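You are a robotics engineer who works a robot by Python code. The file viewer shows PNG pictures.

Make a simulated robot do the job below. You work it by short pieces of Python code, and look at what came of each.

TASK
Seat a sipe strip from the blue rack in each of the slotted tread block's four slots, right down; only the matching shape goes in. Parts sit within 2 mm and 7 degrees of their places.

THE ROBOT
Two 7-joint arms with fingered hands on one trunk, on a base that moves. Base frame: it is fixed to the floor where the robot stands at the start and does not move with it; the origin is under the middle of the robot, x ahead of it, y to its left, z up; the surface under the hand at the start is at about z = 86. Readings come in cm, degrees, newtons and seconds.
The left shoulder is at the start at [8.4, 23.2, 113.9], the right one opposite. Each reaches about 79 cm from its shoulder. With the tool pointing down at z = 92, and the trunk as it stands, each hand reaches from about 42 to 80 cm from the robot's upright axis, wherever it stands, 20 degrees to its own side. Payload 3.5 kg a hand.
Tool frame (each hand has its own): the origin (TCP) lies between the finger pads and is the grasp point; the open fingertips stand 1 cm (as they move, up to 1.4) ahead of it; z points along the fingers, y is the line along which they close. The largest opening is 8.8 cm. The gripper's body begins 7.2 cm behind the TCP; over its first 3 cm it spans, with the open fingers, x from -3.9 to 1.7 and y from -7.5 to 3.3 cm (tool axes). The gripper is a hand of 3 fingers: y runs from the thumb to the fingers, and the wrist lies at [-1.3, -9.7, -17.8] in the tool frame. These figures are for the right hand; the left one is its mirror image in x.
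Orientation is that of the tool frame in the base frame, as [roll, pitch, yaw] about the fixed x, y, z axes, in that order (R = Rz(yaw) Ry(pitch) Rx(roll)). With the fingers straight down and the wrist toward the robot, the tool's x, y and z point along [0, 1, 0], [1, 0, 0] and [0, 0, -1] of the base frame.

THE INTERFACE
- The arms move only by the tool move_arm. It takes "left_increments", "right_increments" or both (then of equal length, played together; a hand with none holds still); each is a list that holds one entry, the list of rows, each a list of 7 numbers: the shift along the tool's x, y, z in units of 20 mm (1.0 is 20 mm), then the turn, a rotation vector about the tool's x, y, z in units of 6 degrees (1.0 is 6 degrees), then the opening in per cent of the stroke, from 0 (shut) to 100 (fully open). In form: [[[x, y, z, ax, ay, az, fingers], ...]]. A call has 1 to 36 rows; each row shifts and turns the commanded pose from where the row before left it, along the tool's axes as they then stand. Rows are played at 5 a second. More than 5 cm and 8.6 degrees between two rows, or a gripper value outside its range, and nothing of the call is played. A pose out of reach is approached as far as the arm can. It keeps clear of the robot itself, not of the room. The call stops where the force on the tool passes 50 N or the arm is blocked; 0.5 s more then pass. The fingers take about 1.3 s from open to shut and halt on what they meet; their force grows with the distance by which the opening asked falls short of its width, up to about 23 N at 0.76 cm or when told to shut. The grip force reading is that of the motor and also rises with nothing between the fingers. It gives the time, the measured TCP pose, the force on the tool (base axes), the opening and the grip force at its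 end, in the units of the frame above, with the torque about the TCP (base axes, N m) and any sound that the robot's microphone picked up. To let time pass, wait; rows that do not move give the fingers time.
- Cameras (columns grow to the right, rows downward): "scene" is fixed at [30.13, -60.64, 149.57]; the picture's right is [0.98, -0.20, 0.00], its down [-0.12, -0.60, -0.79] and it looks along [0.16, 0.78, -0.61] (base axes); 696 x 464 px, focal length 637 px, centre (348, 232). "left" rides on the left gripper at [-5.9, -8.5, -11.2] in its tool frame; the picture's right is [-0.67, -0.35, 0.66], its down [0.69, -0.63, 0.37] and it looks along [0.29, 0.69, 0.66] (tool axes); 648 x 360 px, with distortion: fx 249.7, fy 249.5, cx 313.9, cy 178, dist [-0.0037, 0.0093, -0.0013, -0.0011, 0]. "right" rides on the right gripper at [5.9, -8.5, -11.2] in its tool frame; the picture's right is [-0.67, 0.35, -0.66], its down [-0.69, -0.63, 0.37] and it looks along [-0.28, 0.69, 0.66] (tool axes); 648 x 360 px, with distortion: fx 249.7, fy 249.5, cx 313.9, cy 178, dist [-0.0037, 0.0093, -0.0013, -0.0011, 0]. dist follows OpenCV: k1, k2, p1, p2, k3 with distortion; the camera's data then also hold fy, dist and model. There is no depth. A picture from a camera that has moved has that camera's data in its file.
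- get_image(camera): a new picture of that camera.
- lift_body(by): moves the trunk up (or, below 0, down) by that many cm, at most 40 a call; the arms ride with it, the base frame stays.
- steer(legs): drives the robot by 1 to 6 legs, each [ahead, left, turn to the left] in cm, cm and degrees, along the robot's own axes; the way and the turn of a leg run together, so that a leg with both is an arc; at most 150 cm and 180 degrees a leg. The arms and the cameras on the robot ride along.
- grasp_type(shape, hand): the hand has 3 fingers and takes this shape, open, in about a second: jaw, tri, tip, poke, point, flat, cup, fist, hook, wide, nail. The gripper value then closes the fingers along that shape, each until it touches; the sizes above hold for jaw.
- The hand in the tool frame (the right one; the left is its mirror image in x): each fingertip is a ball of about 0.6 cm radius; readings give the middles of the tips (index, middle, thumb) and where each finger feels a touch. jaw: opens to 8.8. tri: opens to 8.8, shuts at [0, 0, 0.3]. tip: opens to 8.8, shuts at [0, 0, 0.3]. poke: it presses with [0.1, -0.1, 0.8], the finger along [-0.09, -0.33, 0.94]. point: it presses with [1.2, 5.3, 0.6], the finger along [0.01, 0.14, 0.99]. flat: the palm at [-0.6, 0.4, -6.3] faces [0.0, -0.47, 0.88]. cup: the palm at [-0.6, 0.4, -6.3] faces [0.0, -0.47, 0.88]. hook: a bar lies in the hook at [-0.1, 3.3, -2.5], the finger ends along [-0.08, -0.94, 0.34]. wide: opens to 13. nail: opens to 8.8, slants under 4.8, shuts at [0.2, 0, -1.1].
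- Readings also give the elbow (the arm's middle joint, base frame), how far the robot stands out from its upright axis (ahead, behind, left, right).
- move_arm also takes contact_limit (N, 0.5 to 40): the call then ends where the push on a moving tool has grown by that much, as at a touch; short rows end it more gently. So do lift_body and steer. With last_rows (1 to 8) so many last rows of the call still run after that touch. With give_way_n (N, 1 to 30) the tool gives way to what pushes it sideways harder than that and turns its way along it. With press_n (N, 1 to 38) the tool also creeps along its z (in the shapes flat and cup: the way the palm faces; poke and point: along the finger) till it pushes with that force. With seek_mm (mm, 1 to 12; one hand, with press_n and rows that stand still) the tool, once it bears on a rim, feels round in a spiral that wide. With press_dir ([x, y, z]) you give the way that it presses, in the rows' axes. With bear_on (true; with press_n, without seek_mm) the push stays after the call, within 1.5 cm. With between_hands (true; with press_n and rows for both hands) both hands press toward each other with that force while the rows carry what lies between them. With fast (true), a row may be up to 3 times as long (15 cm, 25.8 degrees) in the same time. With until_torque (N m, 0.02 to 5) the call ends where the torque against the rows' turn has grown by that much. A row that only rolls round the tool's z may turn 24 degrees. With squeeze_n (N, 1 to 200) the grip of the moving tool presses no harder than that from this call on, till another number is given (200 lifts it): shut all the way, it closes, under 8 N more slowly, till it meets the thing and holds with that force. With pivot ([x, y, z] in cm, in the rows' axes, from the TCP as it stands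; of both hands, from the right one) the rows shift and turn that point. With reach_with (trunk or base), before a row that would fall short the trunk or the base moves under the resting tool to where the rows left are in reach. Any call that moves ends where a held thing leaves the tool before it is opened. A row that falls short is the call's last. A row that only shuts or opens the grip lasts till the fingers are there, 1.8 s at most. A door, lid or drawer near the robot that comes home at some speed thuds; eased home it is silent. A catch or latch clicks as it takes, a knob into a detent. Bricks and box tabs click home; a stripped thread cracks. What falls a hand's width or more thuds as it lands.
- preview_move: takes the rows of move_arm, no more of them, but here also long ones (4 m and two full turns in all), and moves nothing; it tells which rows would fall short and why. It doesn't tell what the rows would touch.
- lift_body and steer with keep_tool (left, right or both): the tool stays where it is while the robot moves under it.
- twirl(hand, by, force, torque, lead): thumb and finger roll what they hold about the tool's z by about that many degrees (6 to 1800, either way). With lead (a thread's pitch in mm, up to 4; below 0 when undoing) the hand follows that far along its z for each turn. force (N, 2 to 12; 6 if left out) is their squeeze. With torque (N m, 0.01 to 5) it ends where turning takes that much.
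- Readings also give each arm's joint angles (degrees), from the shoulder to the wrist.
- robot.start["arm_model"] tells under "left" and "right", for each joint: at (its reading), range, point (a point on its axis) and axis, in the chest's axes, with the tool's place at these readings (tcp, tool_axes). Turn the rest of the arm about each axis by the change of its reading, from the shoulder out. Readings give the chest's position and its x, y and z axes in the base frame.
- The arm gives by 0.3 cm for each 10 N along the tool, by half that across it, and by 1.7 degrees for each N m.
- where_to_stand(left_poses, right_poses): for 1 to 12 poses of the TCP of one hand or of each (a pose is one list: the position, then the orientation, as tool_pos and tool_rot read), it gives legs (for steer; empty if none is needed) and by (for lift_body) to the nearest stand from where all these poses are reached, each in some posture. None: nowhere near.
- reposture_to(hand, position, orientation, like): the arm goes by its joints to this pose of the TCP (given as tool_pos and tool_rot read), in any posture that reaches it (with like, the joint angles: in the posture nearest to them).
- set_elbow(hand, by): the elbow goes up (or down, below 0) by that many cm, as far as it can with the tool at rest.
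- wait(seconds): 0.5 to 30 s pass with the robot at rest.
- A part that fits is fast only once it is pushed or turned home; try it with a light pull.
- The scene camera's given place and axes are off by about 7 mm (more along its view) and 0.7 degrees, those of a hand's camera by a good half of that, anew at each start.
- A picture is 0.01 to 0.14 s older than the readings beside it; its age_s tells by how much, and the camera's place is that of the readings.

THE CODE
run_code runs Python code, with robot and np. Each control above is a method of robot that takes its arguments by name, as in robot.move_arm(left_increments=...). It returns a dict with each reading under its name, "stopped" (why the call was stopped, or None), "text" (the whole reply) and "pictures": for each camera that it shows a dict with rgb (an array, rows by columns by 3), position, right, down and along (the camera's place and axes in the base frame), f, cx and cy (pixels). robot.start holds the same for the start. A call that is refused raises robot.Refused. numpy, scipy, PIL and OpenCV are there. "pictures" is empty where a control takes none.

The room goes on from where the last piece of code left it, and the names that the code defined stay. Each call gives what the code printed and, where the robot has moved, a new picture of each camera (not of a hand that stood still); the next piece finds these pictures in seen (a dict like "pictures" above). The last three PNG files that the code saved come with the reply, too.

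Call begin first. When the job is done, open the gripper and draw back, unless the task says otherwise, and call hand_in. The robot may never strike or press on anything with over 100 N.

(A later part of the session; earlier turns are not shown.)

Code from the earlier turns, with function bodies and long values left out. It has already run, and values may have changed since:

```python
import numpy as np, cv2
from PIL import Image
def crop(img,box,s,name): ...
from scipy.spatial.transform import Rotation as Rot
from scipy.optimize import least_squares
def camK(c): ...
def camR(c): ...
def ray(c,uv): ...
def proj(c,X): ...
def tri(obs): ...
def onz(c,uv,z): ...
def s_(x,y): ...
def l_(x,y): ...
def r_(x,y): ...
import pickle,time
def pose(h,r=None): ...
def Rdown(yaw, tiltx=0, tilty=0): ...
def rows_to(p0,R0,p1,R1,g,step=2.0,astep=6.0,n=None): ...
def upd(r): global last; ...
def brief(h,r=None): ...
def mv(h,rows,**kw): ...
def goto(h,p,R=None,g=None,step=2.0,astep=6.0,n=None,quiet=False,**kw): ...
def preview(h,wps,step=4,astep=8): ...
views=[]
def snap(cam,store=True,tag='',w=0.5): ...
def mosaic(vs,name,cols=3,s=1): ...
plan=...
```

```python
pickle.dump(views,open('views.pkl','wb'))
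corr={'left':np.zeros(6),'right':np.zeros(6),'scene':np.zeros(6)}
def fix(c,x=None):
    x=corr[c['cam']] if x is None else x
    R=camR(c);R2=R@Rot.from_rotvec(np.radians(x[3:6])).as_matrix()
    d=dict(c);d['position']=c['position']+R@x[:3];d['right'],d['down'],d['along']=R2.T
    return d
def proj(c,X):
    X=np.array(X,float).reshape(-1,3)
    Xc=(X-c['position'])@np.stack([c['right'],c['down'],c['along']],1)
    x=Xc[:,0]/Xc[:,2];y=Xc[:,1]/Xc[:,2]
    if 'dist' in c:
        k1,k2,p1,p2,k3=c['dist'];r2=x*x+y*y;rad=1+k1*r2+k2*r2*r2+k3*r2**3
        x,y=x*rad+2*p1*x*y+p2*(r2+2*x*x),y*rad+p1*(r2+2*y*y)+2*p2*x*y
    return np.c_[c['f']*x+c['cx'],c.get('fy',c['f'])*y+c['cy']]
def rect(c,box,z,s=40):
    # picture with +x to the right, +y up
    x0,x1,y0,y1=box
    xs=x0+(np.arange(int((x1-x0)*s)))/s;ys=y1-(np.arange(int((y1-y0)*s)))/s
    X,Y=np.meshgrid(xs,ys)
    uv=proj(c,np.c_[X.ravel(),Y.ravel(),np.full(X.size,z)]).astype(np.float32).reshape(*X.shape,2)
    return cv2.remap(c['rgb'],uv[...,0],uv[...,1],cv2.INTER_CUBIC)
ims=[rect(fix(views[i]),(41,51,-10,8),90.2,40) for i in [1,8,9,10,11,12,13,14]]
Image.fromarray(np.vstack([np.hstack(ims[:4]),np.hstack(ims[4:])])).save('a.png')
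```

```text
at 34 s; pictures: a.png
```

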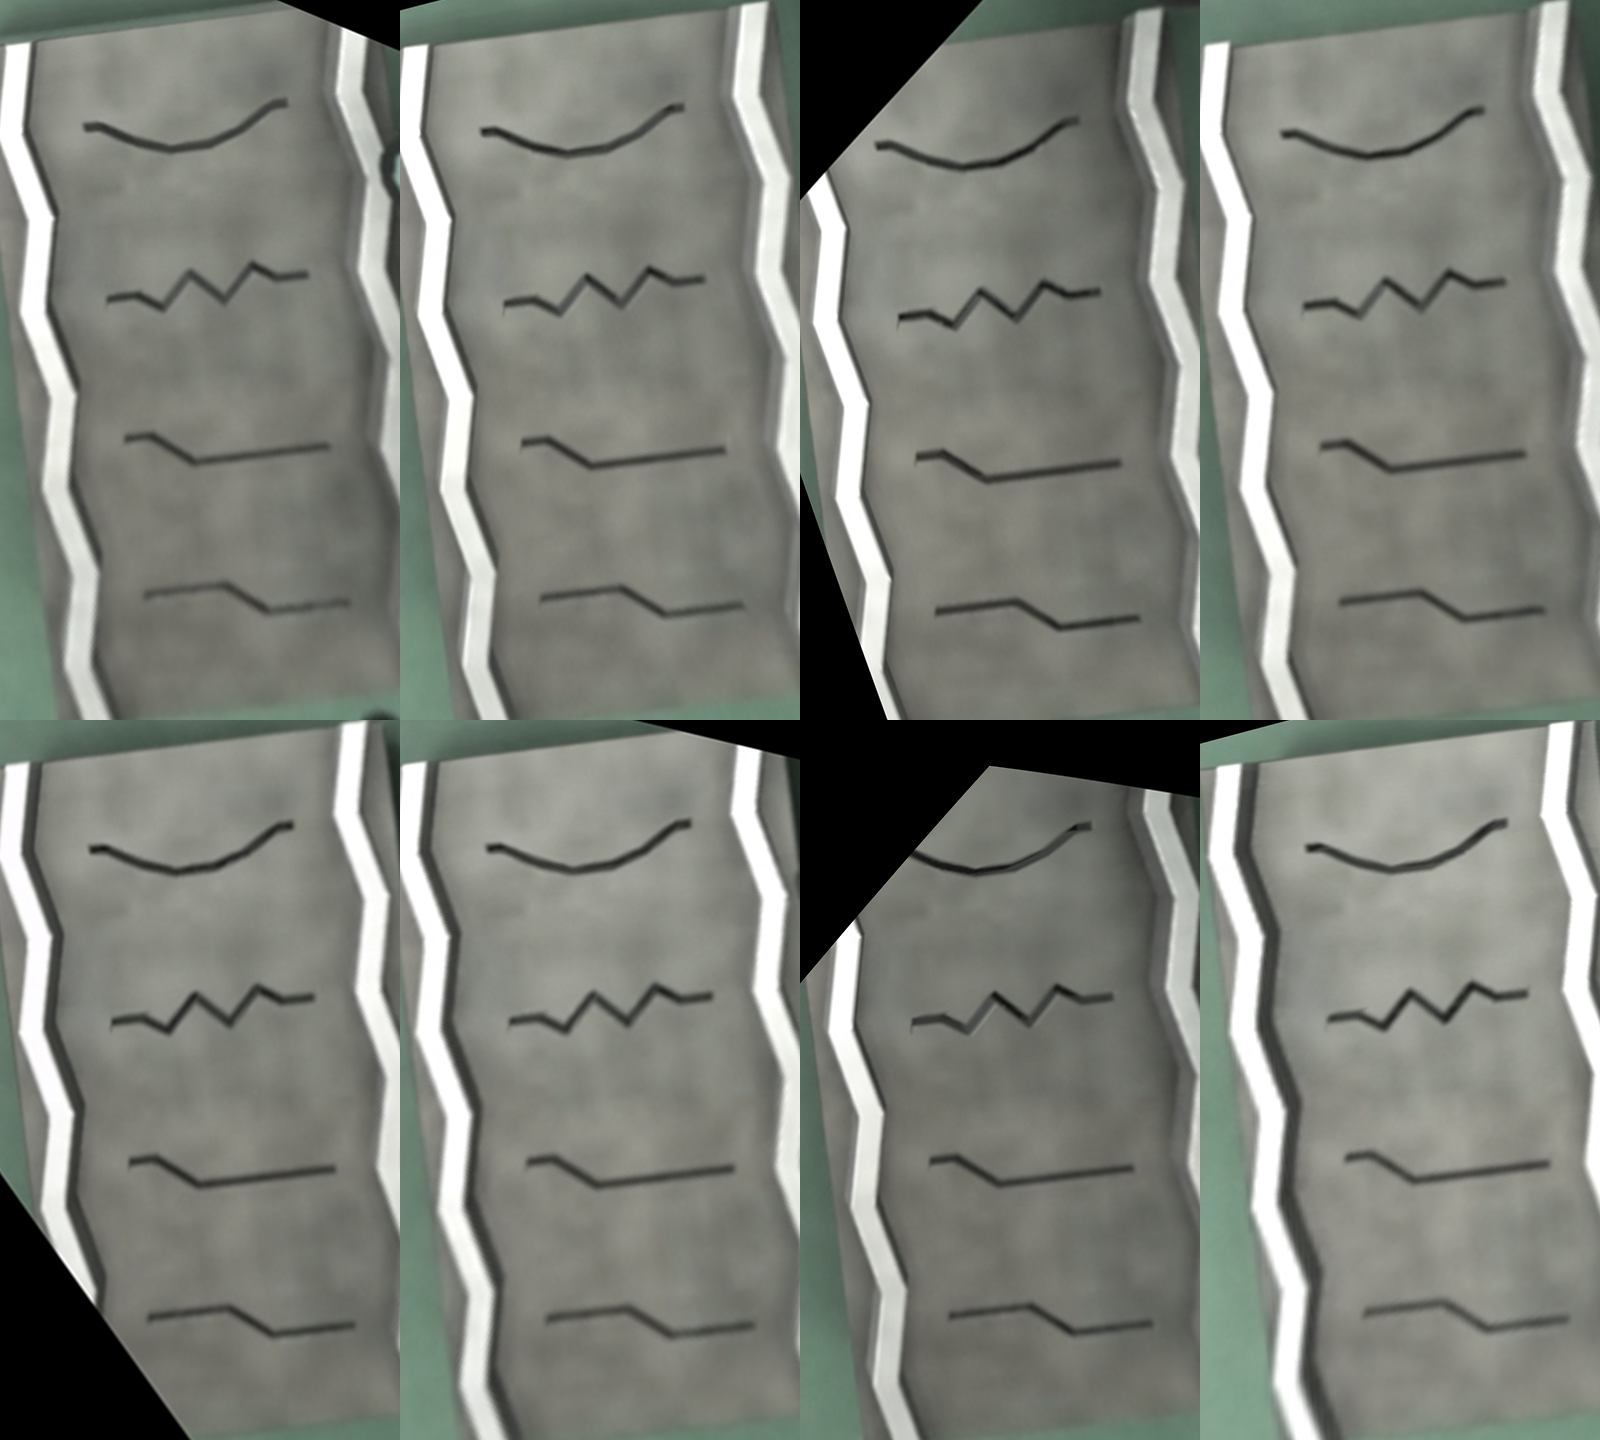

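```python
from scipy import ndimage as ndi
def px2w(p): p=np.array(p,float);return np.c_[41+p[:,0]/40,8-p[:,1]/40]
slots={'arc':px2w([(82,134),(98,133),(130,149),(167,157),(205,153),(240,135),(268,112),(284,110)]),
'zig':px2w([(104,307),(134,304),(159,316),(187,281),(221,307),(250,272),(275,285),(305,282)]),
'off':px2w([(121,447),(148,444),(191,469),(325,454)]),
'mid':px2w([(140,603),(221,593),(265,619),(343,610)])}
ztop=90.2
def gray(c):
    if 'g' not in c: c['g']=c['rgb'].astype(np.float32).mean(2)
    return c['g']
for v in views: gray(v)
def samp(c,X):
    uv=proj(c,X);return ndi.map_coordinates(gray(c),[uv[:,1],uv[:,0]],order=1,mode='nearest'),uv
def dense(poly,ds=0.1,margin=0.0):
    out=[]
    for i in range(len(poly)-1):
        a,b=poly[i],poly[i+1];l=np.linalg.norm(b-a);t=(b-a)/l
        n=max(1,int((l-2*margin)/ds)+1)
        for s in (np.linspace(margin,l-margin,n) if n>1 else [l/2]):
            out.append((i,a+t*s,np.array([-t[1],t[0]])))
    return out
def inimg(c,uv,m=4):
    H,W=c['rgb'].shape[:2];return (uv[:,0]>m)&(uv[:,0]<W-1-m)&(uv[:,1]>m)&(uv[:,1]<H-1-m)
def Z(p,z): p=np.atleast_2d(p);return np.c_[p,np.full(len(p),z)]
def coarse(c,poly,z,rng=0.7,sign=1,w=0.25):
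    d=dense(poly,0.1);p=np.array([q[1] for q in d]);n=np.array([q[2] for q in d])
    best=(-1e9,None)
    for dx in np.arange(-rng,rng+.01,0.05):
        for dy in np.arange(-rng,rng+.01,0.05):
            q=p+[dx,dy]
            g,_=samp(c,Z(np.vstack([q,q+w*n,q-w*n]),z));g=g.reshape(3,-1)
            sc=np.mean(np.minimum(sign*(g[1]-g[0]),sign*(g[2]-g[0])))
            if sc>best[0]:best=(sc,np.array([dx,dy]))
    return best
def ridge_obs(c,poly,z,shift=(0,0),hw=0.3,margin=0.16):
    obs=[]
    s=np.linspace(-hw,hw,31)
    for i,p,n in dense(poly+shift,0.1,margin):
        g,uv=samp(c,Z(p+s[:,None]*n,z))
        if not inimg(c,uv).all():continue
        bg=np.interp(s,[s[1],s[-2]],[g[:3].mean(),g[-3:].mean()])
        if abs(g[:3].mean()-g[-3:].mean())>25:continue
        d=bg-g
        if d.max()<15:continue
        wgt=np.clip(d-0.25*d.max(),0,None);m=(wgt*s).sum()/wgt.sum()
        obs.append((i,proj(c,Z(p+m*n,z))[0],d.clip(0).sum()*(s[1]-s[0])/d.max()))
    return obs
t=time.time()
shifts={}
for vi,v in enumerate(views):
    c=fix(v)
    for k,poly in slots.items():
        if not inimg(c,proj(c,Z(poly,ztop)),6).all():continue
        sc,sh=coarse(c,poly,ztop,0.6)
        if sc>12: shifts[vi,k]=sh
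        print(vi,k,round(sc,1),sh.round(2),end=' | ')
    print()
print(time.time()-t)
```

```text
0 arc 64.4 [0.4 0.3] | 0 zig 40.9 [0.4 0.3] | 0 off 32.1 [0.4  0.25] | 0 mid 22.4 [0.4  0.25] | 
1 arc 70.9 [0.05 0.2 ] | 1 zig 49.7 [0.05 0.2 ] | 1 off 47.0 [0.05 0.2 ] | 1 mid 32.9 [0.05 0.2 ] | 
2 off 59.8 [0.1  0.15] | 2 mid 55.7 [0.1  0.15] | 
3 off 86.1 [0.2 0.1] | 3 mid 68.9 [0.25 0.15] | 

5 mid 70.2 [0.5  0.15] | 
6 zig 72.8 [0.55 0.3 ] | 6 off 64.9 [0.55 0.35] | 6 mid 46.5 [0.5 0.4] | 
7 mid 67.5 [0.2  0.15] | 
8 arc 78.5 [0.  0.1] | 8 zig 54.9 [0.  0.1] | 8 off 60.5 [0.  0.1] | 8 mid 45.6 [-0.05  0.15] | 
9 arc 79.2 [-0.15 -0.25] | 9 zig 62.8 [-0.15 -0.25] | 9 off 64.6 [-0.1  -0.25] | 9 mid 62.7 [-0.15 -0.2 ] | 
10 arc 83.8 [-0.05  0.  ] | 10 zig 56.5 [0. 0.] | 10 off 57.5 [-0.05  0.  ] | 10 mid 51.5 [0. 0.] | 
11 arc 88.8 [0.2  0.15] | 11 zig 62.4 [0.2  0.15] | 11 off 59.4 [0.2 0.1] | 11 mid 48.8 [0.15 0.15] | 
12 arc 92.5 [0.1  0.15] | 12 zig 63.9 [0.15 0.15] | 12 off 56.5 [0.15 0.1 ] | 12 mid 42.2 [0.15 0.1 ] | 
13 zig 49.4 [0.15 0.15] | 13 off 54.2 [0.2  0.15] | 13 mid 43.2 [0.2 0.2] | 
14 arc 97.2 [0.55 0.2 ] | 14 zig 75.8 [0.6 0.2] | 14 off 62.9 [0.55 0.25] | 14 mid 43.8 [0.55 0.25] | 
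15 zig 55.7 [0.1 0.4] | 15 off 54.3 [0.15 0.45] | 15 mid 36.7 [0.1  0.55] | 
7.635086297988892
at 34 s; pictures: none, as the robot has not moved
```

```python
keys=list(slots)
def normray(c,uv):
    K,d=camK(c)
    n=cv2.undistortPoints(np.array(uv,float).reshape(-1,1,2),K,d).reshape(-1,2)
    return np.c_[n,np.ones(len(n))]
def back(c,n,z):
    v=n@np.stack([c['right'],c['down'],c['along']],0)
    t=(z-c['position'][2])/v[:,2];return (c['position']+v*t[:,None])[:,:2],t
def collect(first):
    O=[]
    for (vi,k),sh in shifts.items():
        c=fix(views[vi])
        ob=ridge_obs(c,slots[k],ztop,sh if first else np.zeros(2))
        if len(ob)>10:O.append((vi,k,np.array([o[0] for o in ob]),normray(c,[o[1] for o in ob]),np.median([o[2] for o in ob])))
    return O
def unpack(x):
    out={};j=7
    for k in keys:
        n=len(slots[k]);out[k]=x[j:j+2*n].reshape(n,2);j+=2*n
    return out
def res(x,O,x0,split=False):
    sl=unpack(x);rr=[];cs={}
    for vi,k,seg,n,_ in O:
        if vi not in cs:cs[vi]=fix(views[vi],x[:6])
        p,t=back(cs[vi],n,x[6]);a=sl[k][seg];b=sl[k][seg+1];d=b-a;d/=np.linalg.norm(d,axis=1)[:,None]
        rr.append(((p-a)[:,0]*-d[:,1]+(p-a)[:,1]*d[:,0])*250/t)
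    if split:return rr
    return np.concatenate(rr+[(x[7:]-x0[7:])*0.5])
for it in range(3):
    O=collect(it==0)
    x0=np.r_[corr['left'],ztop,np.concatenate([slots[k].ravel() for k in keys])]
    sol=least_squares(res,x0,args=(O,x0),loss='soft_l1',f_scale=0.2)
    corr['left']=sol.x[:6].copy();ztop=sol.x[6];slots=unpack(sol.x.copy())
    print(corr['left'].round(3),round(ztop,3),np.sqrt(np.mean(sol.fun**2)))
for o,r in zip(O,res(sol.x,O,x0,True)):print(o[0],o[1],len(r),'mean %.2f sd %.2f width %.3f'%(r.mean(),r.std(),o[4]))
for k in keys:print(k,slots[k].round(3).tolist())
J=sol.jac;print(np.sqrt(np.diag(np.linalg.inv(J.T@J)))[:7]*0.15)
```

```text
[-0.464  0.083  0.438  0.564  0.668 -0.617] 89.882 0.7290883682198005
[-0.452  0.071  0.426  0.544  0.623 -0.619] 89.891 0.661726806052367
[-0.452  0.069  0.426  0.542  0.624 -0.619] 89.89 0.6622919331989441
0 arc 36 mean 0.17 sd 0.29 width 0.237
0 zig 42 mean 0.02 sd 0.12 width 0.250
0 off 43 mean -0.01 sd 0.07 width 0.279
0 mid 42 mean -0.02 sd 0.10 width 0.293
1 arc 37 mean -0.07 sd 0.43 width 0.222
1 zig 43 mean -0.19 sd 1.03 width 0.212
1 off 45 mean -0.46 sd 0.34 width 0.229
1 mid 43 mean -0.35 sd 0.34 width 0.242
2 off 44 mean 0.08 sd 0.26 width 0.228
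2 mid 43 mean 0.57 sd 0.32 width 0.211
3 off 44 mean 0.07 sd 0.21 width 0.224
3 mid 43 mean 0.45 sd 0.20 width 0.228
5 mid 42 mean -1.13 sd 0.28 width 0.210
6 zig 41 mean 0.34 sd 0.87 width 0.223
6 off 43 mean 0.41 sd 0.23 width 0.216
6 mid 42 mean 0.30 sd 0.25 width 0.225
7 mid 42 mean 0.04 sd 0.17 width 0.205
8 arc 37 mean 0.76 sd 0.66 width 0.224
8 zig 41 mean 0.31 sd 0.31 width 0.224
8 off 43 mean 0.04 sd 0.17 width 0.223
8 mid 42 mean -0.21 sd 0.17 width 0.222
9 arc 37 mean 0.15 sd 0.30 width 0.210
9 zig 42 mean 0.03 sd 0.27 width 0.216
9 off 44 mean -0.10 sd 0.27 width 0.226
9 mid 42 mean -0.19 sd 0.15 width 0.213
10 arc 37 mean -0.07 sd 0.35 width 0.217
10 zig 41 mean 0.06 sd 0.72 width 0.224
10 off 44 mean 0.10 sd 0.20 width 0.243
10 mid 43 mean 0.30 sd 0.20 width 0.235
11 arc 36 mean 0.03 sd 0.23 width 0.229
11 zig 42 mean -0.10 sd 0.23 width 0.229
11 off 43 mean -0.04 sd 0.11 width 0.230
11 mid 42 mean 0.05 sd 0.16 width 0.226
12 arc 37 mean 0.12 sd 0.48 width 0.227
12 zig 42 mean -0.01 sd 0.94 width 0.221
12 off 45 mean -0.41 sd 0.33 width 0.234
12 mid 44 mean -0.43 sd 0.28 width 0.244
13 zig 39 mean -0.81 sd 1.32 width 0.218
13 off 42 mean -1.02 sd 0.63 width 0.205
13 mid 41 mean -1.16 sd 0.58 width 0.199
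14 arc 38 mean -0.48 sd 0.12 width 0.232
14 zig 41 mean -0.35 sd 0.30 width 0.231
14 off 44 mean -0.13 sd 0.13 width 0.233
14 mid 43 mean 0.21 sd 0.18 width 0.247
15 zig 24 mean 1.00 sd 1.02 width 0.209
15 off 45 mean 1.29 sd 0.64 width 0.175
15 mid 44 mean 1.20 sd 0.65 width 0.174
arc [[43.145, 4.29], [43.669, 4.362], [44.647, 3.958], [45.486, 3.773], [46.487, 3.918], [47.319, 4.307], [48.068, 4.896], [48.099, 4.906]]
zig [[43.638, -0.075], [44.71, 0.095], [45.35, -0.227], [46.035, 0.642], [46.926, -0.024], [47.608, 0.833], [48.372, 0.532], [48.372, 0.532]]
off [[44.063, -3.637], [45.024, -3.472], [46.137, -4.147], [49.162, -3.754]]
mid [[44.54, -7.573], [46.915, -7.262], [48.014, -7.929], [49.613, -7.718]]
[0.00477077 0.00625604 0.00335747 0.01328276 0.01356462 0.00989419
 0.0041157 ]
at 34 s; pictures: none, as the robot has not moved
```

```python
def draw(im,box,s,poly,col=(255,0,0)):
    p=np.c_[(poly[:,0]-box[0])*s,(box[3]-poly[:,1])*s]
    cv2.polylines(im,[np.round(p*16).astype(np.int32)],False,col,1,cv2.LINE_AA,4)
def showrect(idx,name,box=(42.5,50.5,-9,6),s=50):
    ims=[]
    for i in idx:
        im=rect(fix(views[i]),box,ztop,s).copy()
        for k in keys:draw(im,box,s,slots[k])
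        ims.append(im)
    Image.fromarray(np.vstack([np.hstack(ims[:4]),np.hstack(ims[4:])])).save(name)
showrect([1,6,8,9,12,13,14,15],'a.png')
```

```text
at 34 s; pictures: a.png
```

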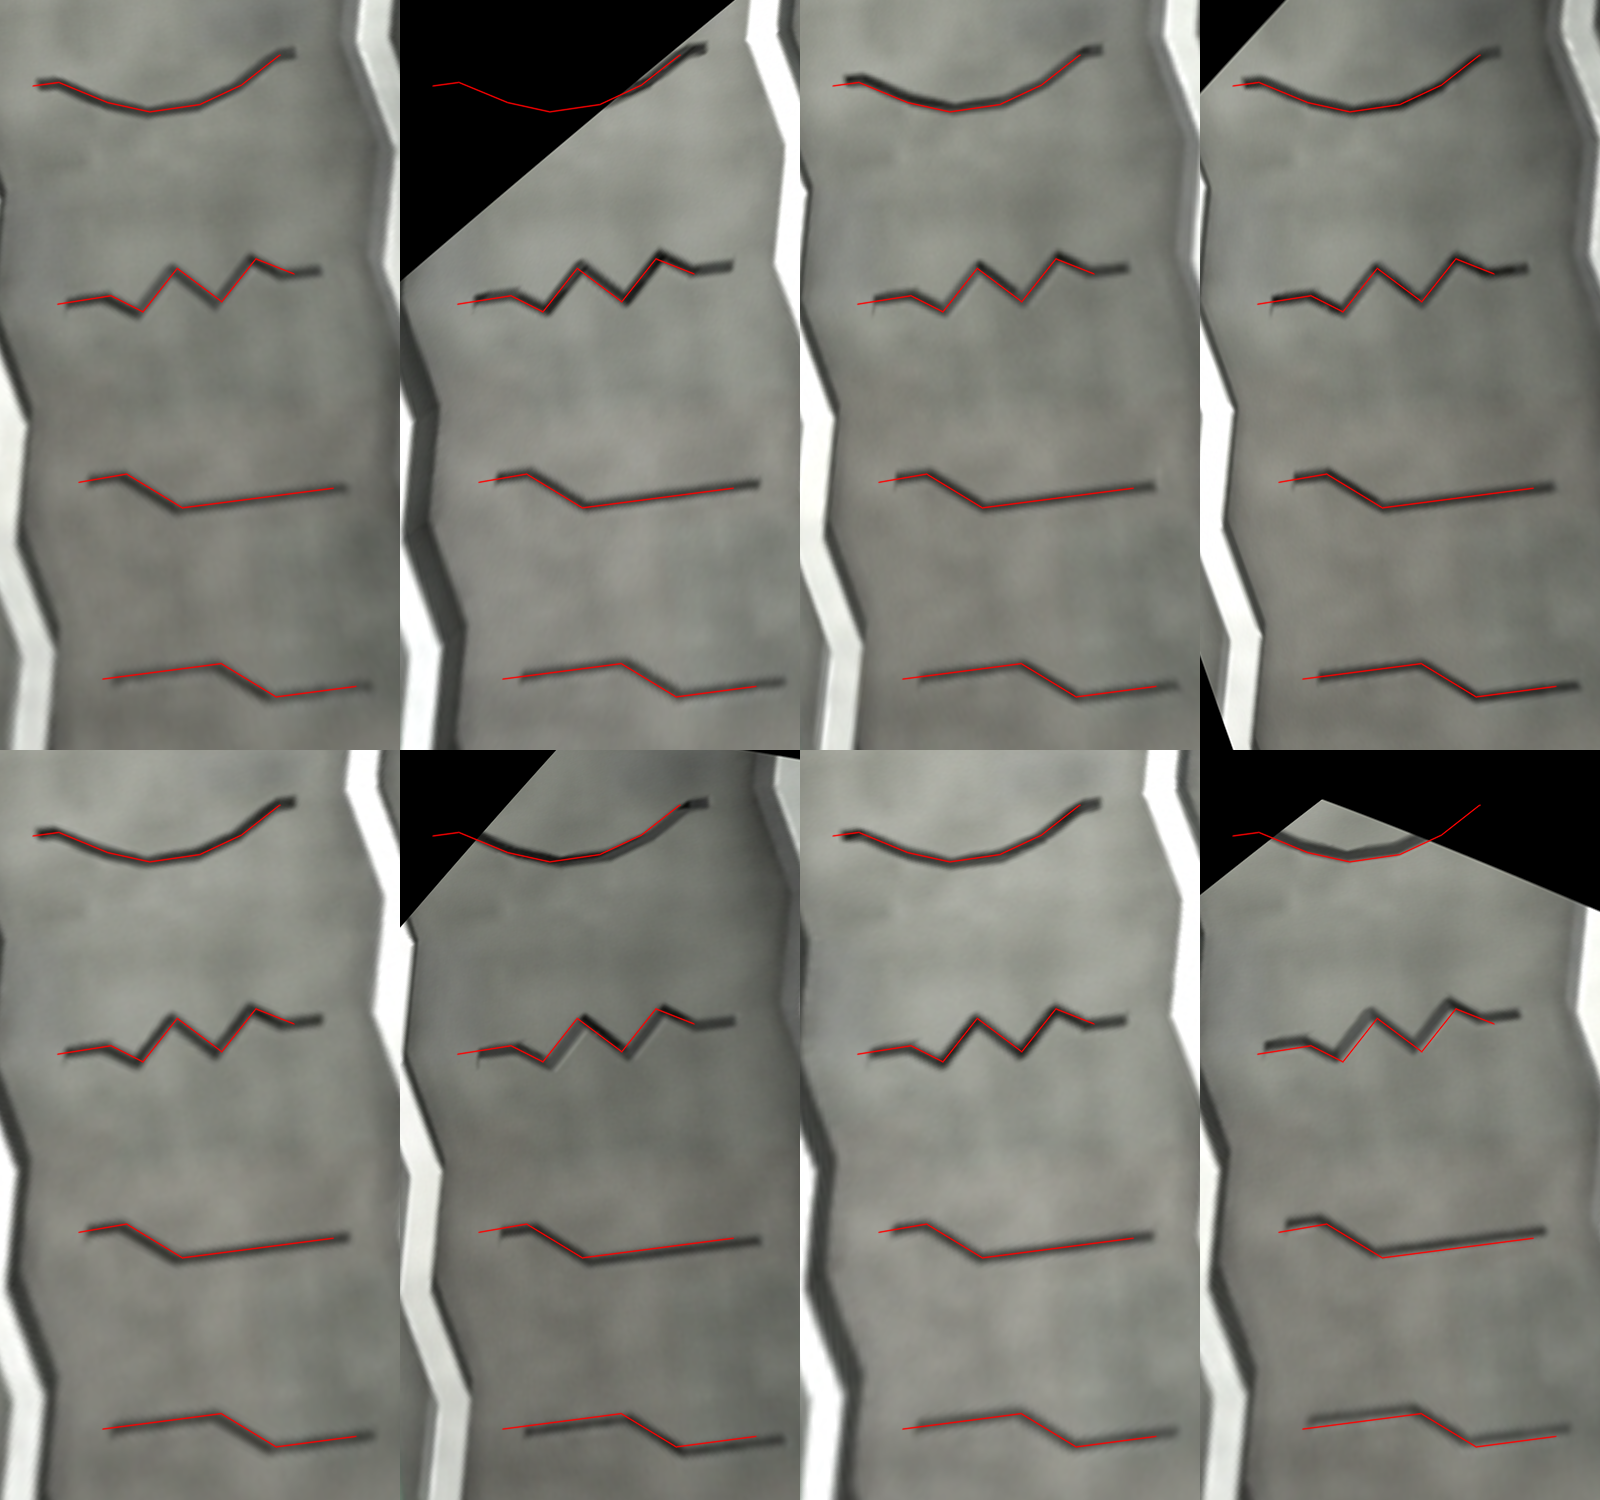

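```python
u=np.array([np.cos(np.radians(7.4)),np.sin(np.radians(7.4))])
slots['arc'][0]=slots['arc'][1]-0.4*u;slots['arc'][-2]=[48.13,4.95];slots['arc'][-1]=slots['arc'][-2]+0.35*u
slots['zig'][0]=slots['zig'][1]-0.75*u;slots['zig'][-1]=slots['zig'][-2]+0.7*u
slots['off'][0]=slots['off'][1]-0.7*u;slots['off'][-1]+=0.35*u
slots['mid'][0]+=0.3*u;slots['mid'][-1]+=0.35*u
def end_obs(c,poly,z,which):
    a,b=(poly[0],poly[1]) if which==0 else (poly[-1],poly[-2])
    t=(a-b)/np.linalg.norm(a-b);n=np.array([-t[1],t[0]])
    s=np.linspace(-0.3,0.45,76);w=np.linspace(-0.25,0.25,21)
    Pp=a+s[:,None,None]*t+w[None,:,None]*n
    g,uv=samp(c,Z(Pp.reshape(-1,2),z))
    if not inimg(c,uv).all():return None
    g=g.reshape(len(s),len(w));d=g[-10:].mean()-g
    pr=d.mean(1);lv=pr[:12].mean()
    if lv<5:return None
    j=np.where(pr>lv/2)[0].max()
    if j>=len(s)-1:return None
    e=s[j]+(pr[j]-lv/2)/(pr[j]-pr[j+1])*(s[1]-s[0])
    return proj(c,Z(a+e*t,z))[0]
pv={vi:np.zeros(6) for vi in range(len(views))}
def fixv(vi,x=None,d=None):
    return fix(views[vi],(corr['left'] if x is None else x)+(pv[vi] if d is None else d))
def collect():
    O=[]
    for (vi,k) in shifts:
        c=fixv(vi)
        ob=ridge_obs(c,slots[k],ztop,margin=0.14)
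        en=[(w,end_obs(c,slots[k],ztop,w)) for w in (0,1)];en=[(w,normray(c,e)) for w,e in en if e is not None]
        if len(ob)>10:O.append((vi,k,np.array([o[0] for o in ob]),normray(c,[o[1] for o in ob]),en))
    return O
NS=sum(2*len(slots[k]) for k in keys)
def res2(x,O,x0,mode,split=False):
    sl=unpack(x);rr=[];cs={};ex=x[7+NS:]
    for vi,k,seg,n,en in O:
        if vi not in cs:cs[vi]=fixv(vi,x[:6],ex[6*vi:6*vi+6] if mode=='pv' else np.zeros(6))
        def adj(n):
            if mode!='intr':return n
            n=n.copy();r2=(n[:,:2]**2).sum(1)
            n[:,0]=n[:,0]*(1+ex[0]+ex[4]*r2)+ex[2];n[:,1]=n[:,1]*(1+ex[1]+ex[4]*r2)+ex[3];return n
        p,t=back(cs[vi],adj(n),x[6]);a=sl[k][seg];b=sl[k][seg+1];d=b-a;d/=np.linalg.norm(d,axis=1)[:,None]
        r=[((p-a)[:,0]*-d[:,1]+(p-a)[:,1]*d[:,0])*250/t]
        for w,e in en:
            p,t=back(cs[vi],adj(e),x[6]);r.append((p-sl[k][0 if w==0 else -1])@u*250/t)
        rr.append(np.concatenate(r))
    if split:return rr
    pri=[(x[7:7+NS]-x0[7:7+NS])*0.3]
    if mode=='pv':pri.append((ex.reshape(-1,6)/np.array([.05,.05,.05,.15,.15,.15])).ravel()*0.2)
    return np.concatenate(rr+pri)
for mode in ['none','none','intr','pv']:
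    O=collect()
    ne={'none':0,'intr':5,'pv':6*len(views)}[mode]
    x0=np.r_[corr['left'],ztop,np.concatenate([slots[k].ravel() for k in keys]),np.zeros(ne)]
    sol=least_squares(res2,x0,args=(O,x0,mode),loss='soft_l1',f_scale=0.3,max_nfev=25)
    print(mode,sol.x[:7].round(3),np.sqrt(np.mean(np.concatenate(res2(sol.x,O,x0,mode,True))**2)))
    if mode=='none':corr['left']=sol.x[:6].copy();ztop=sol.x[6];slots=unpack(sol.x.copy())
    if mode=='intr':print(sol.x[7+NS:].round(4))
    if mode=='pv':print(sol.x[7+NS:].reshape(-1,6).round(3))
```

```text
none [-4.5100e-01  6.4000e-02  4.1700e-01  5.2700e-01  6.1800e-01 -6.0200e-01
  8.9884e+01] 0.6895115530735652
none [-4.5300e-01  6.1000e-02  4.1700e-01  5.2600e-01  6.1800e-01 -6.0100e-01
  8.9887e+01] 0.6860013340722547
intr [-5.7500e-01 -1.0000e-02 -3.7600e-01  1.4800e+00  1.2800e+00 -6.8100e-01
  8.9911e+01] 0.5626828231009195
[-0.0334 -0.0371 -0.009   0.0221 -0.0219]
pv [-3.1600e-01 -8.4000e-02  2.8700e-01  1.0500e-01  3.3200e-01 -7.1000e-02
  8.9749e+01] 0.14430109484688877
[[ 0.039 -0.061 -0.052  0.021  0.125 -0.158]
 [ 0.002  0.091  0.031 -0.087  0.028 -0.088]
 [-0.026 -0.005 -0.017  0.011  0.027  0.035]
 [-0.017 -0.014  0.022  0.061 -0.028  0.004]
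 [ 0.    -0.     0.    -0.    -0.    -0.   ]
 [ 0.02  -0.003 -0.013  0.054  0.079  0.082]
 [-0.016 -0.102 -0.023 -0.02   0.016  0.116]
 [ 0.011 -0.017  0.014  0.059 -0.019  0.016]
 [ 0.061  0.003  0.031 -0.05  -0.042 -0.042]
 [ 0.003  0.018  0.036  0.051 -0.103  0.041]
 [-0.042  0.027 -0.029 -0.067 -0.037 -0.048]
 [-0.008  0.028 -0.04  -0.019 -0.049 -0.021]
 [-0.015  0.051  0.066 -0.075 -0.054  0.029]
 [ 0.159 -0.037 -0.012  0.057  0.073 -0.006]
 [-0.025 -0.019 -0.103 -0.011  0.073  0.029]
 [-0.054  0.027  0.082  0.011 -0.078 -0.006]]
at 34 s; pictures: none, as the robot has not moved
```

```python
np.set_printoptions(suppress=True,linewidth=160)
def adopt(sol):
    global ztop,slots
    corr['left']=sol.x[:6].copy();ztop=sol.x[6];slots=unpack(sol.x.copy())
    for vi,d in enumerate(sol.x[7+NS:].reshape(-1,6)):pv[vi]=d.copy()
adopt(sol)
O=collect();x0=np.r_[corr['left'],ztop,np.concatenate([slots[k].ravel() for k in keys]),np.concatenate([pv[i] for i in range(len(views))])]
sol=least_squares(res2,x0,args=(O,x0,'pv'),loss='soft_l1',f_scale=0.3,max_nfev=25);adopt(sol)
print(corr['left'].round(3),ztop,np.sqrt(np.mean(np.concatenate(res2(sol.x,O,x0,'pv',True))**2)))
for k in keys:
    p=slots[k];cen=(p[0]+p[-1])/2
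    print(k,cen.round(3),np.degrees(np.arctan2(*(p[-1]-p[0])[::-1])).round(2))
    print(np.c_[(p-cen)@u,(p-cen)@[-u[1],u[0]]].round(3).tolist())
ims=[rect(fixv(i),(54,64,-15,7),89.3,40) for i in [4,5,6,7,9,11,14,8]]
Image.fromarray(np.vstack([np.hstack(ims[:4]),np.hstack(ims[4:])])).save('a.png')
crop(views[4]['rgb'],(340,190,560,360),6,'b.png')
crop(views[6]['rgb'],(300,120,530,355),5,'c.png')
```

```text
[-0.308 -0.095  0.299  0.081  0.338 -0.04 ] 89.73590522002408 0.14241972803476027
arc [45.758  4.211] 16.5
[[-2.444, -0.391], [-2.27, 0.668], [-1.083, 0.012], [-0.289, -0.274], [0.731, -0.261], [1.423, -0.038], [4.043, 1.264], [2.444, 0.391]]
zig [46.448  0.393] 7.09
[[-2.605, 0.014], [-1.807, 0.018], [-1.201, -0.384], [-0.4, 0.411], [0.395, -0.395], [1.203, 0.398], [1.803, -0.005], [2.605, -0.014]]
off [46.934 -3.576] -1.72
[[-2.593, 0.416], [-1.891, 0.414], [-0.888, -0.396], [2.593, -0.416]]
mid [47.419 -7.541] -1.84
[[-2.597, 0.422], [-0.487, 0.401], [0.516, -0.408], [2.597, -0.422]]
at 34 s; pictures: a.png, b.png, c.png
```

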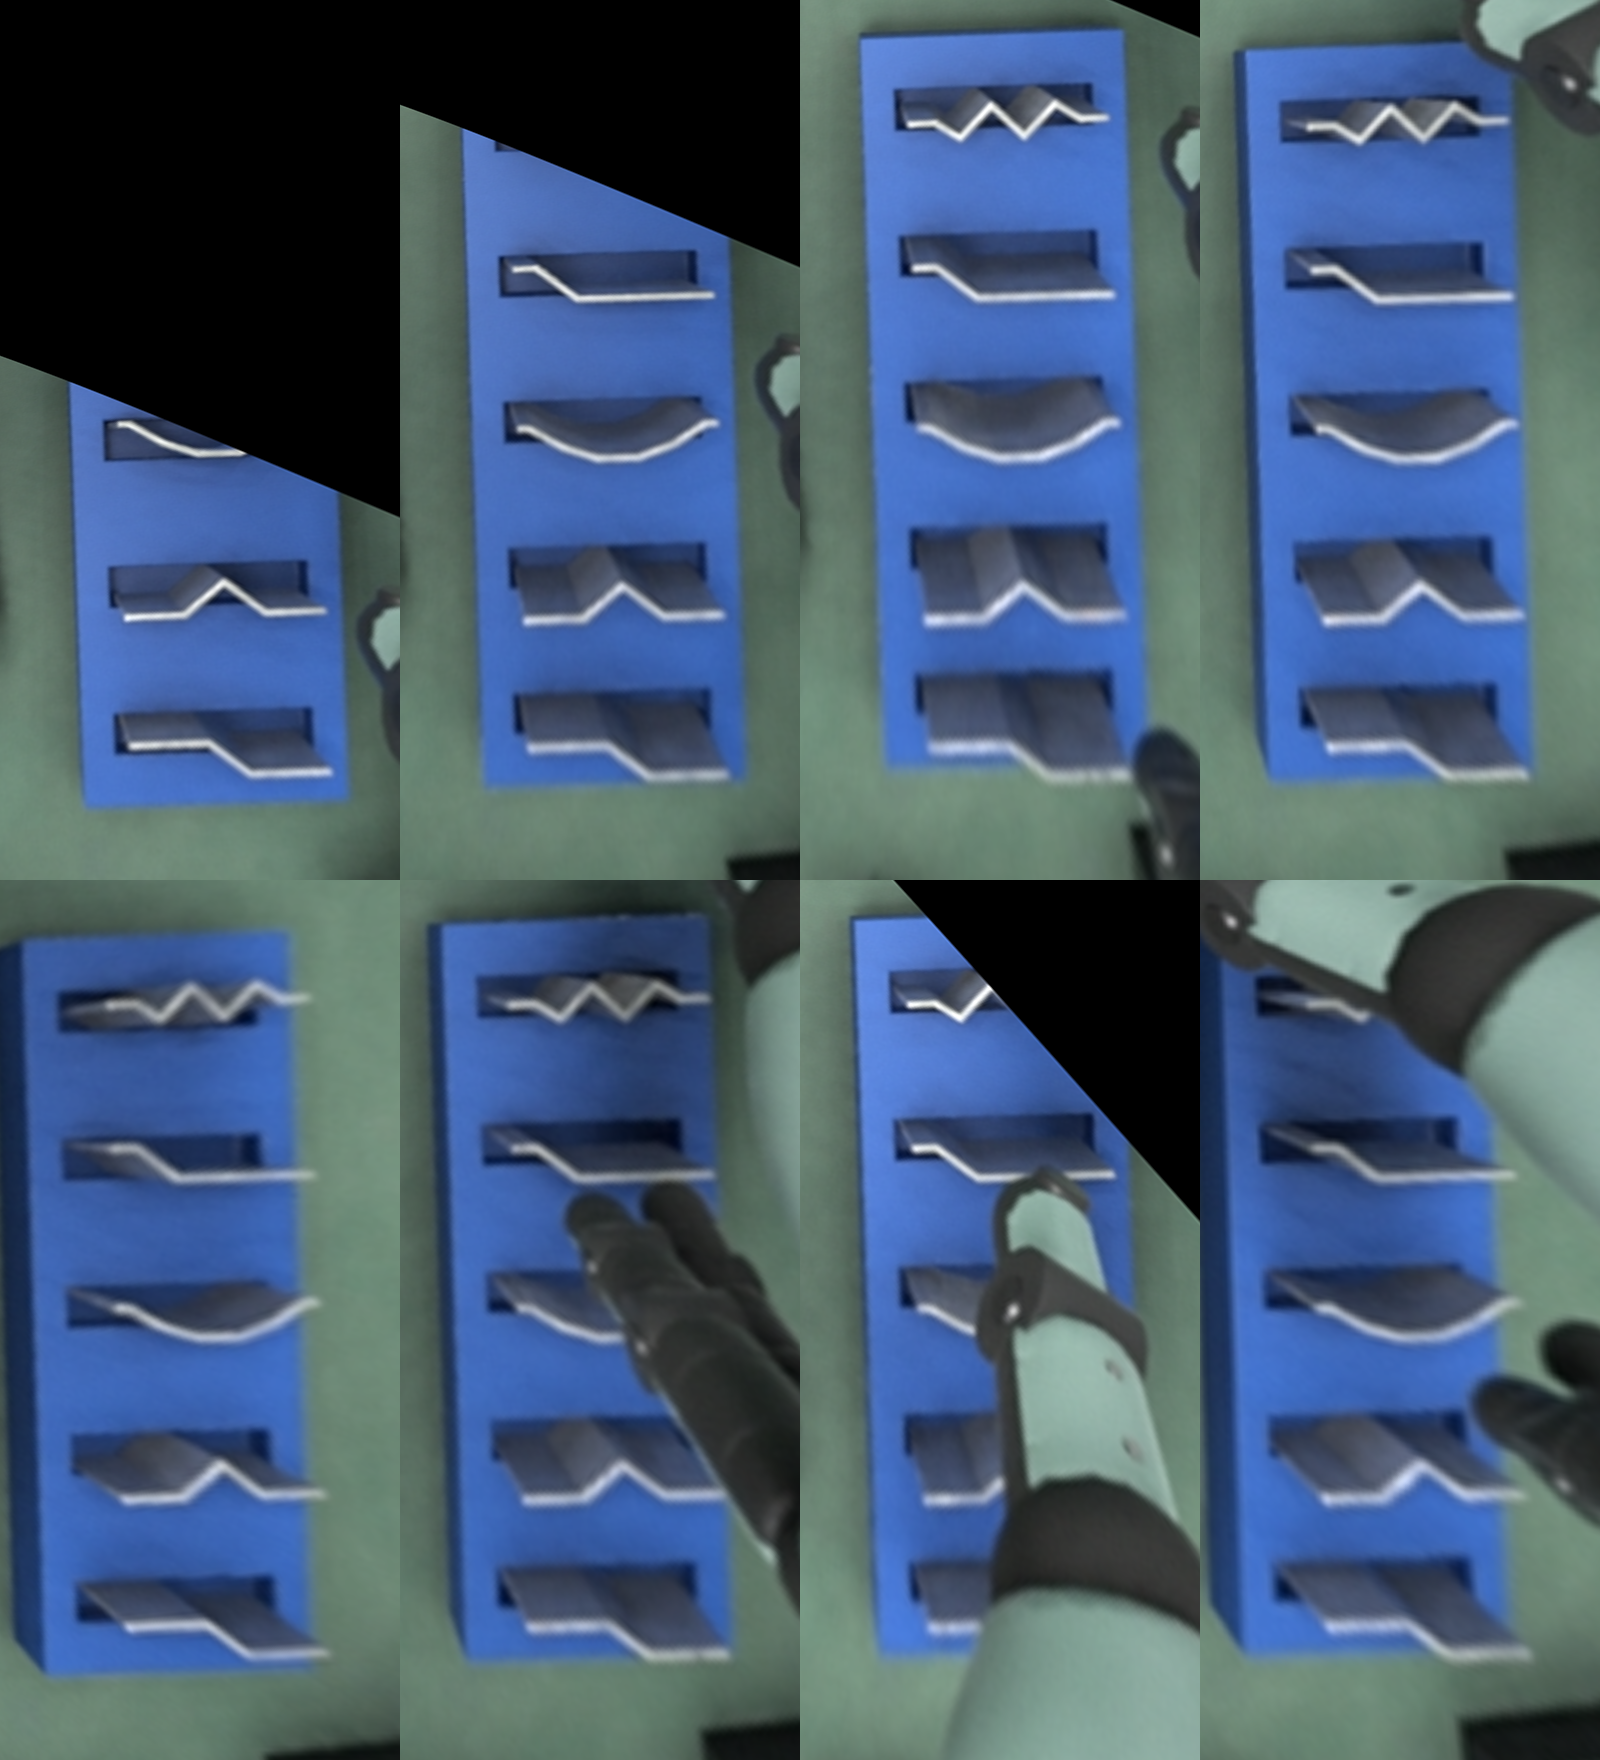

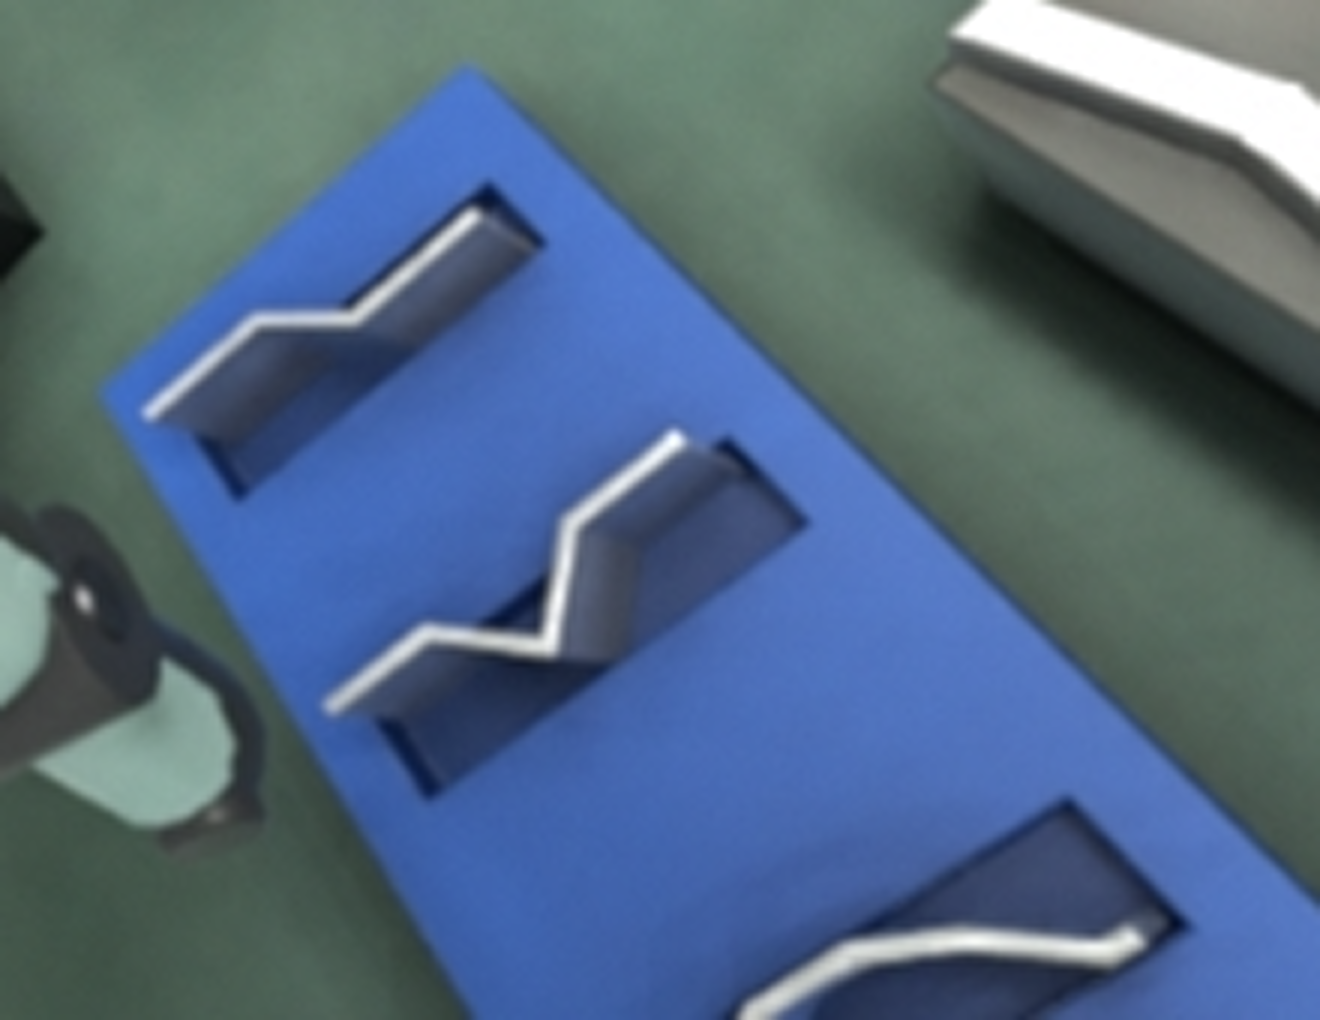

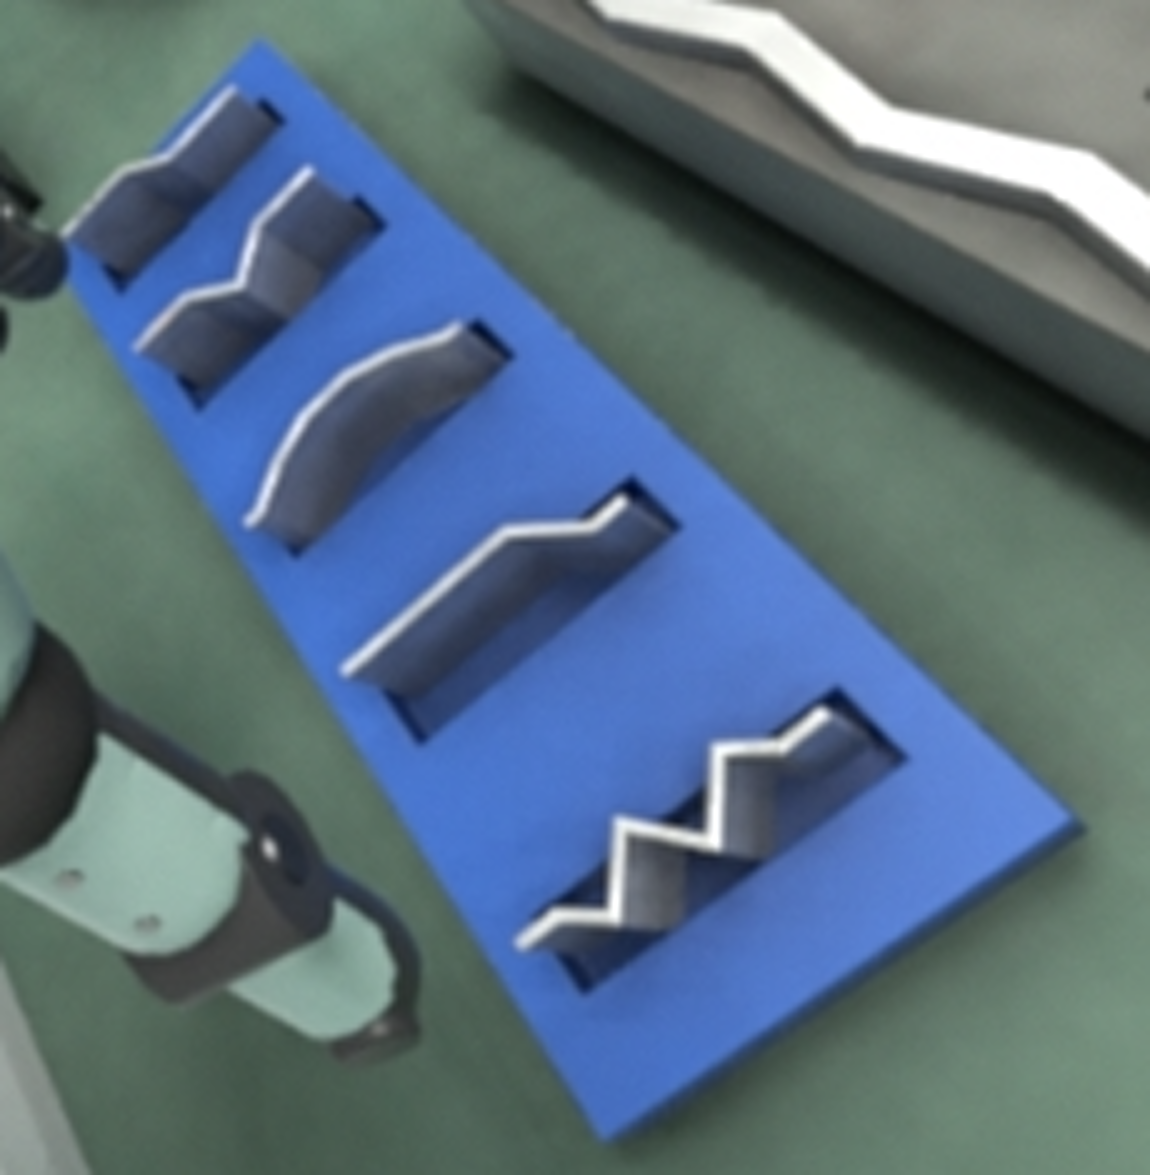

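```python
def arcshape(a):return np.array([(-2.5,.4),(-a[0],.4),(-a[1],a[2]),(-a[3],-.4),(a[3],-.4),(a[1],a[2]),(a[0],.4),(2.5,.4)])
arcp=np.array([2.25,1.35,-0.13,0.45])
shape={'zig':np.array([(-2.5,0),(-1.8,0),(-1.2,-.4),(-.4,.4),(.4,-.4),(1.2,.4),(1.8,0),(2.5,0)]),
'off':np.array([(-2.5,.4),(-1.9,.4),(-.9,-.4),(2.5,-.4)]),
'mid':np.array([(-2.5,.4),(-.5,.4),(.5,-.4),(2.5,-.4)]),'arc':arcshape(arcp)}
def R2(a):a=np.radians(a);return np.array([[np.cos(a),-np.sin(a)],[np.sin(a),np.cos(a)]])
def ext(p,e):p=p.copy();p[0,0]-=e;p[-1,0]+=e;return p
# slot centres free, common yaw
sc={'arc':np.array([45.95,4.36]),'zig':np.array([46.448,.393]),'off':np.array([46.934,-3.576]),'mid':np.array([47.419,-7.541])};byaw=7.05
def mkslots(sc,byaw,arcp):
    sh=dict(shape);sh['arc']=arcshape(arcp)
    return {k:ext(sh[k],0.1)@R2(byaw).T+sc[k] for k in keys}
slots=mkslots(sc,byaw,arcp)
st={'zig':np.array([59.2,3.95,1.7,89.35]),'off':np.array([59.3,-0.05,1.7,89.35]),'arc':np.array([59.4,-4.05,1.7,89.35]),'mid':np.array([59.7,-12.0,1.0,89.35])}
def mkstrip(k,q,arcp_=None):
    sh=arcshape(arcp_) if (k=='arc' and arcp_ is not None) else shape[k]
    return sh@R2(q[2]).T+q[:2]
def white(c):
    if 'w' not in c:c['w']=c['rgb'].astype(np.float32)[...,:2].mean(2)
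    return c['w']
for v in views:white(v)
def bright_obs(c,poly,z,hw=0.28,margin=0.14):
    obs=[];s=np.linspace(-hw,hw,29)
    for i,p,n in dense(poly,0.1,margin):
        uv=proj(c,Z(p+s[:,None]*n,z))
        if not inimg(c,uv).all():continue
        g=ndi.map_coordinates(white(c),[uv[:,1],uv[:,0]],order=1)
        j=g.argmax()
        if j<4 or j>len(s)-5:continue
        l,r=g[:j].min(),g[j:].min()
        if g[j]-max(l,r)<45:continue
        a=np.where(g[:j]<(g[j]+l)/2)[0].max();b=j+np.where(g[j:]<(g[j]+r)/2)[0].min()
        sa=np.interp((g[j]+l)/2,[g[a],g[a+1]],[s[a],s[a+1]]);sb=np.interp((g[j]+r)/2,[g[b],g[b-1]],[s[b],s[b-1]])
        obs.append((i,proj(c,Z(p+(sa+sb)/2*n,z))[0],sb-sa))
    return obs
sv=[(4,'mid'),(5,'mid'),(5,'arc'),(5,'off'),(6,'arc'),(6,'off'),(6,'zig'),(7,'arc'),(7,'off'),(7,'zig'),(7,'mid'),(9,'arc'),(9,'off'),(9,'zig'),(9,'mid'),(11,'zig'),(11,'mid'),(14,'off'),(8,'mid'),(8,'arc'),(8,'off')]
def segres(p,poly,seg):
    a=poly[seg];d=poly[seg+1]-a;d/=np.linalg.norm(d,axis=1)[:,None]
    return (p-a)[:,0]*-d[:,1]+(p-a)[:,1]*d[:,0]
def unp3(x):
    return x[:6],x[6],x[7],{k:x[8+2*i:10+2*i] for i,k in enumerate(keys)},x[16:20],{k:x[20+4*i:24+4*i] for i,k in enumerate(keys)},x[36:].reshape(-1,6)
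def res3(x,O,B,split=False):
    cr,z,by,sc_,ap,st_,ex=unp3(x);sl=mkslots(sc_,by,ap);cs={vi:fixv(vi,cr,ex[vi]) for vi in range(len(ex))};rr=[]
    for vi,k,seg,n,en in O:
        p,t=back(cs[vi],n,z);rr.append(segres(p,sl[k],seg)*250/t)
    for vi,k,seg,n,_ in B:
        p,t=back(cs[vi],n,st_[k][3]);rr.append(segres(p,mkstrip(k,st_[k],ap),seg)*250/t*0.7)
    if split:return rr
    return np.concatenate(rr+[(ex/np.array([.05,.05,.05,.15,.15,.15])).ravel()*0.25])
for it in range(2):
    O=collect();B=[]
    for vi,k in sv:
        c=fixv(vi);ob=bright_obs(c,mkstrip(k,st[k]),st[k][3])
        if len(ob)>10:B.append((vi,k,np.array([o[0] for o in ob]),normray(c,[o[1] for o in ob]),np.median([o[2] for o in ob])))
    x0=np.r_[corr['left'],ztop,byaw,np.concatenate([sc[k] for k in keys]),arcp,np.concatenate([st[k] for k in keys]),np.concatenate([pv[i] for i in range(16)])]
    sol=least_squares(res3,x0,args=(O,B),loss='soft_l1',f_scale=0.3,max_nfev=15)
    corr['left'],ztop,byaw,sc,arcp,st,ex=unp3(sol.x.copy())
    for i in range(16):pv[i]=ex[i]
    shape['arc']=arcshape(arcp);slots=mkslots(sc,byaw,arcp)
    print(corr['left'].round(3),ztop,byaw,arcp.round(3),np.sqrt(np.mean(sol.fun**2)))
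for k in keys:print(k,sc[k].round(3),st[k].round(3))
rr=res3(sol.x,O,B,True)
for b,r in zip(B,rr[len(O):]):print(b[0],b[1],len(r),'%.2f %.2f w %.3f'%(r.mean(),r.std(),b[4]))
print(ex.round(2))
```

```text
[-0.344 -0.069  0.329  0.093  0.513 -0.19 ] 89.74910556231937 7.144322195668571 [ 2.22   1.355 -0.114  0.509] 0.06216426456982123
[-0.345 -0.064  0.327  0.105  0.503 -0.189] 89.75379788303712 7.131859406014792 [ 2.218  1.356 -0.114  0.509] 0.061939969522093005
arc [45.93   4.374] [59.41  -3.994  1.904 89.275]
zig [46.426  0.407] [59.155  3.988  1.898 89.262]
off [46.925 -3.558] [59.284 -0.004  1.883 89.273]
mid [47.414 -7.516] [ 59.677 -11.952   1.974  89.281]
4 mid 47 0.00 0.03 w 0.194
5 mid 42 -0.01 0.04 w 0.262
5 arc 40 -0.01 0.04 w 0.188
5 off 47 0.01 0.04 w 0.168
6 arc 40 -0.01 0.03 w 0.242
6 off 47 -0.00 0.03 w 0.209
6 zig 47 0.02 0.04 w 0.174
7 arc 40 0.01 0.05 w 0.242
7 off 47 -0.01 0.04 w 0.220
7 zig 47 -0.01 0.04 w 0.207
7 mid 45 0.00 0.04 w 0.285
9 arc 40 -0.00 0.04 w 0.261
9 off 46 0.01 0.03 w 0.257
9 zig 45 -0.02 0.04 w 0.267
9 mid 47 0.01 0.04 w 0.252
11 zig 40 -0.02 0.05 w 0.236
11 mid 40 0.00 0.03 w 0.293
14 off 37 0.00 0.09 w 0.199
8 mid 37 -0.00 0.03 w 0.303
8 arc 37 0.02 0.04 w 0.271
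8 off 45 -0.01 0.05 w 0.254
[[ 0.03 -0.05 -0.04  0.07  0.09 -0.14]
 [ 0.    0.07  0.01 -0.11 -0.01 -0.04]
 [-0.02  0.   -0.03  0.03 -0.01  0.  ]
 [-0.   -0.    0.03  0.04 -0.02 -0.03]
 [ 0.01 -0.02  0.    0.03  0.03 -0.07]
 [ 0.02  0.   -0.01  0.02  0.16  0.05]
 [-0.01 -0.08  0.01  0.07  0.09  0.08]
 [-0.03  0.   -0.03 -0.03  0.01  0.  ]
 [ 0.08 -0.    0.03 -0.07 -0.06 -0.01]
 [ 0.02  0.02  0.05 -0.01 -0.14  0.08]
 [-0.05  0.02 -0.03 -0.05 -0.03  0.04]
 [-0.01  0.03 -0.03  0.05 -0.01  0.01]
 [-0.03  0.04  0.07 -0.12 -0.08  0.03]
 [ 0.15 -0.03 -0.    0.09  0.15 -0.04]
 [-0.   -0.02 -0.11  0.03 -0.01  0.02]
 [-0.06  0.01  0.07 -0.05 -0.12 -0.  ]]
at 34 s; pictures: none, as the robot has not moved
```

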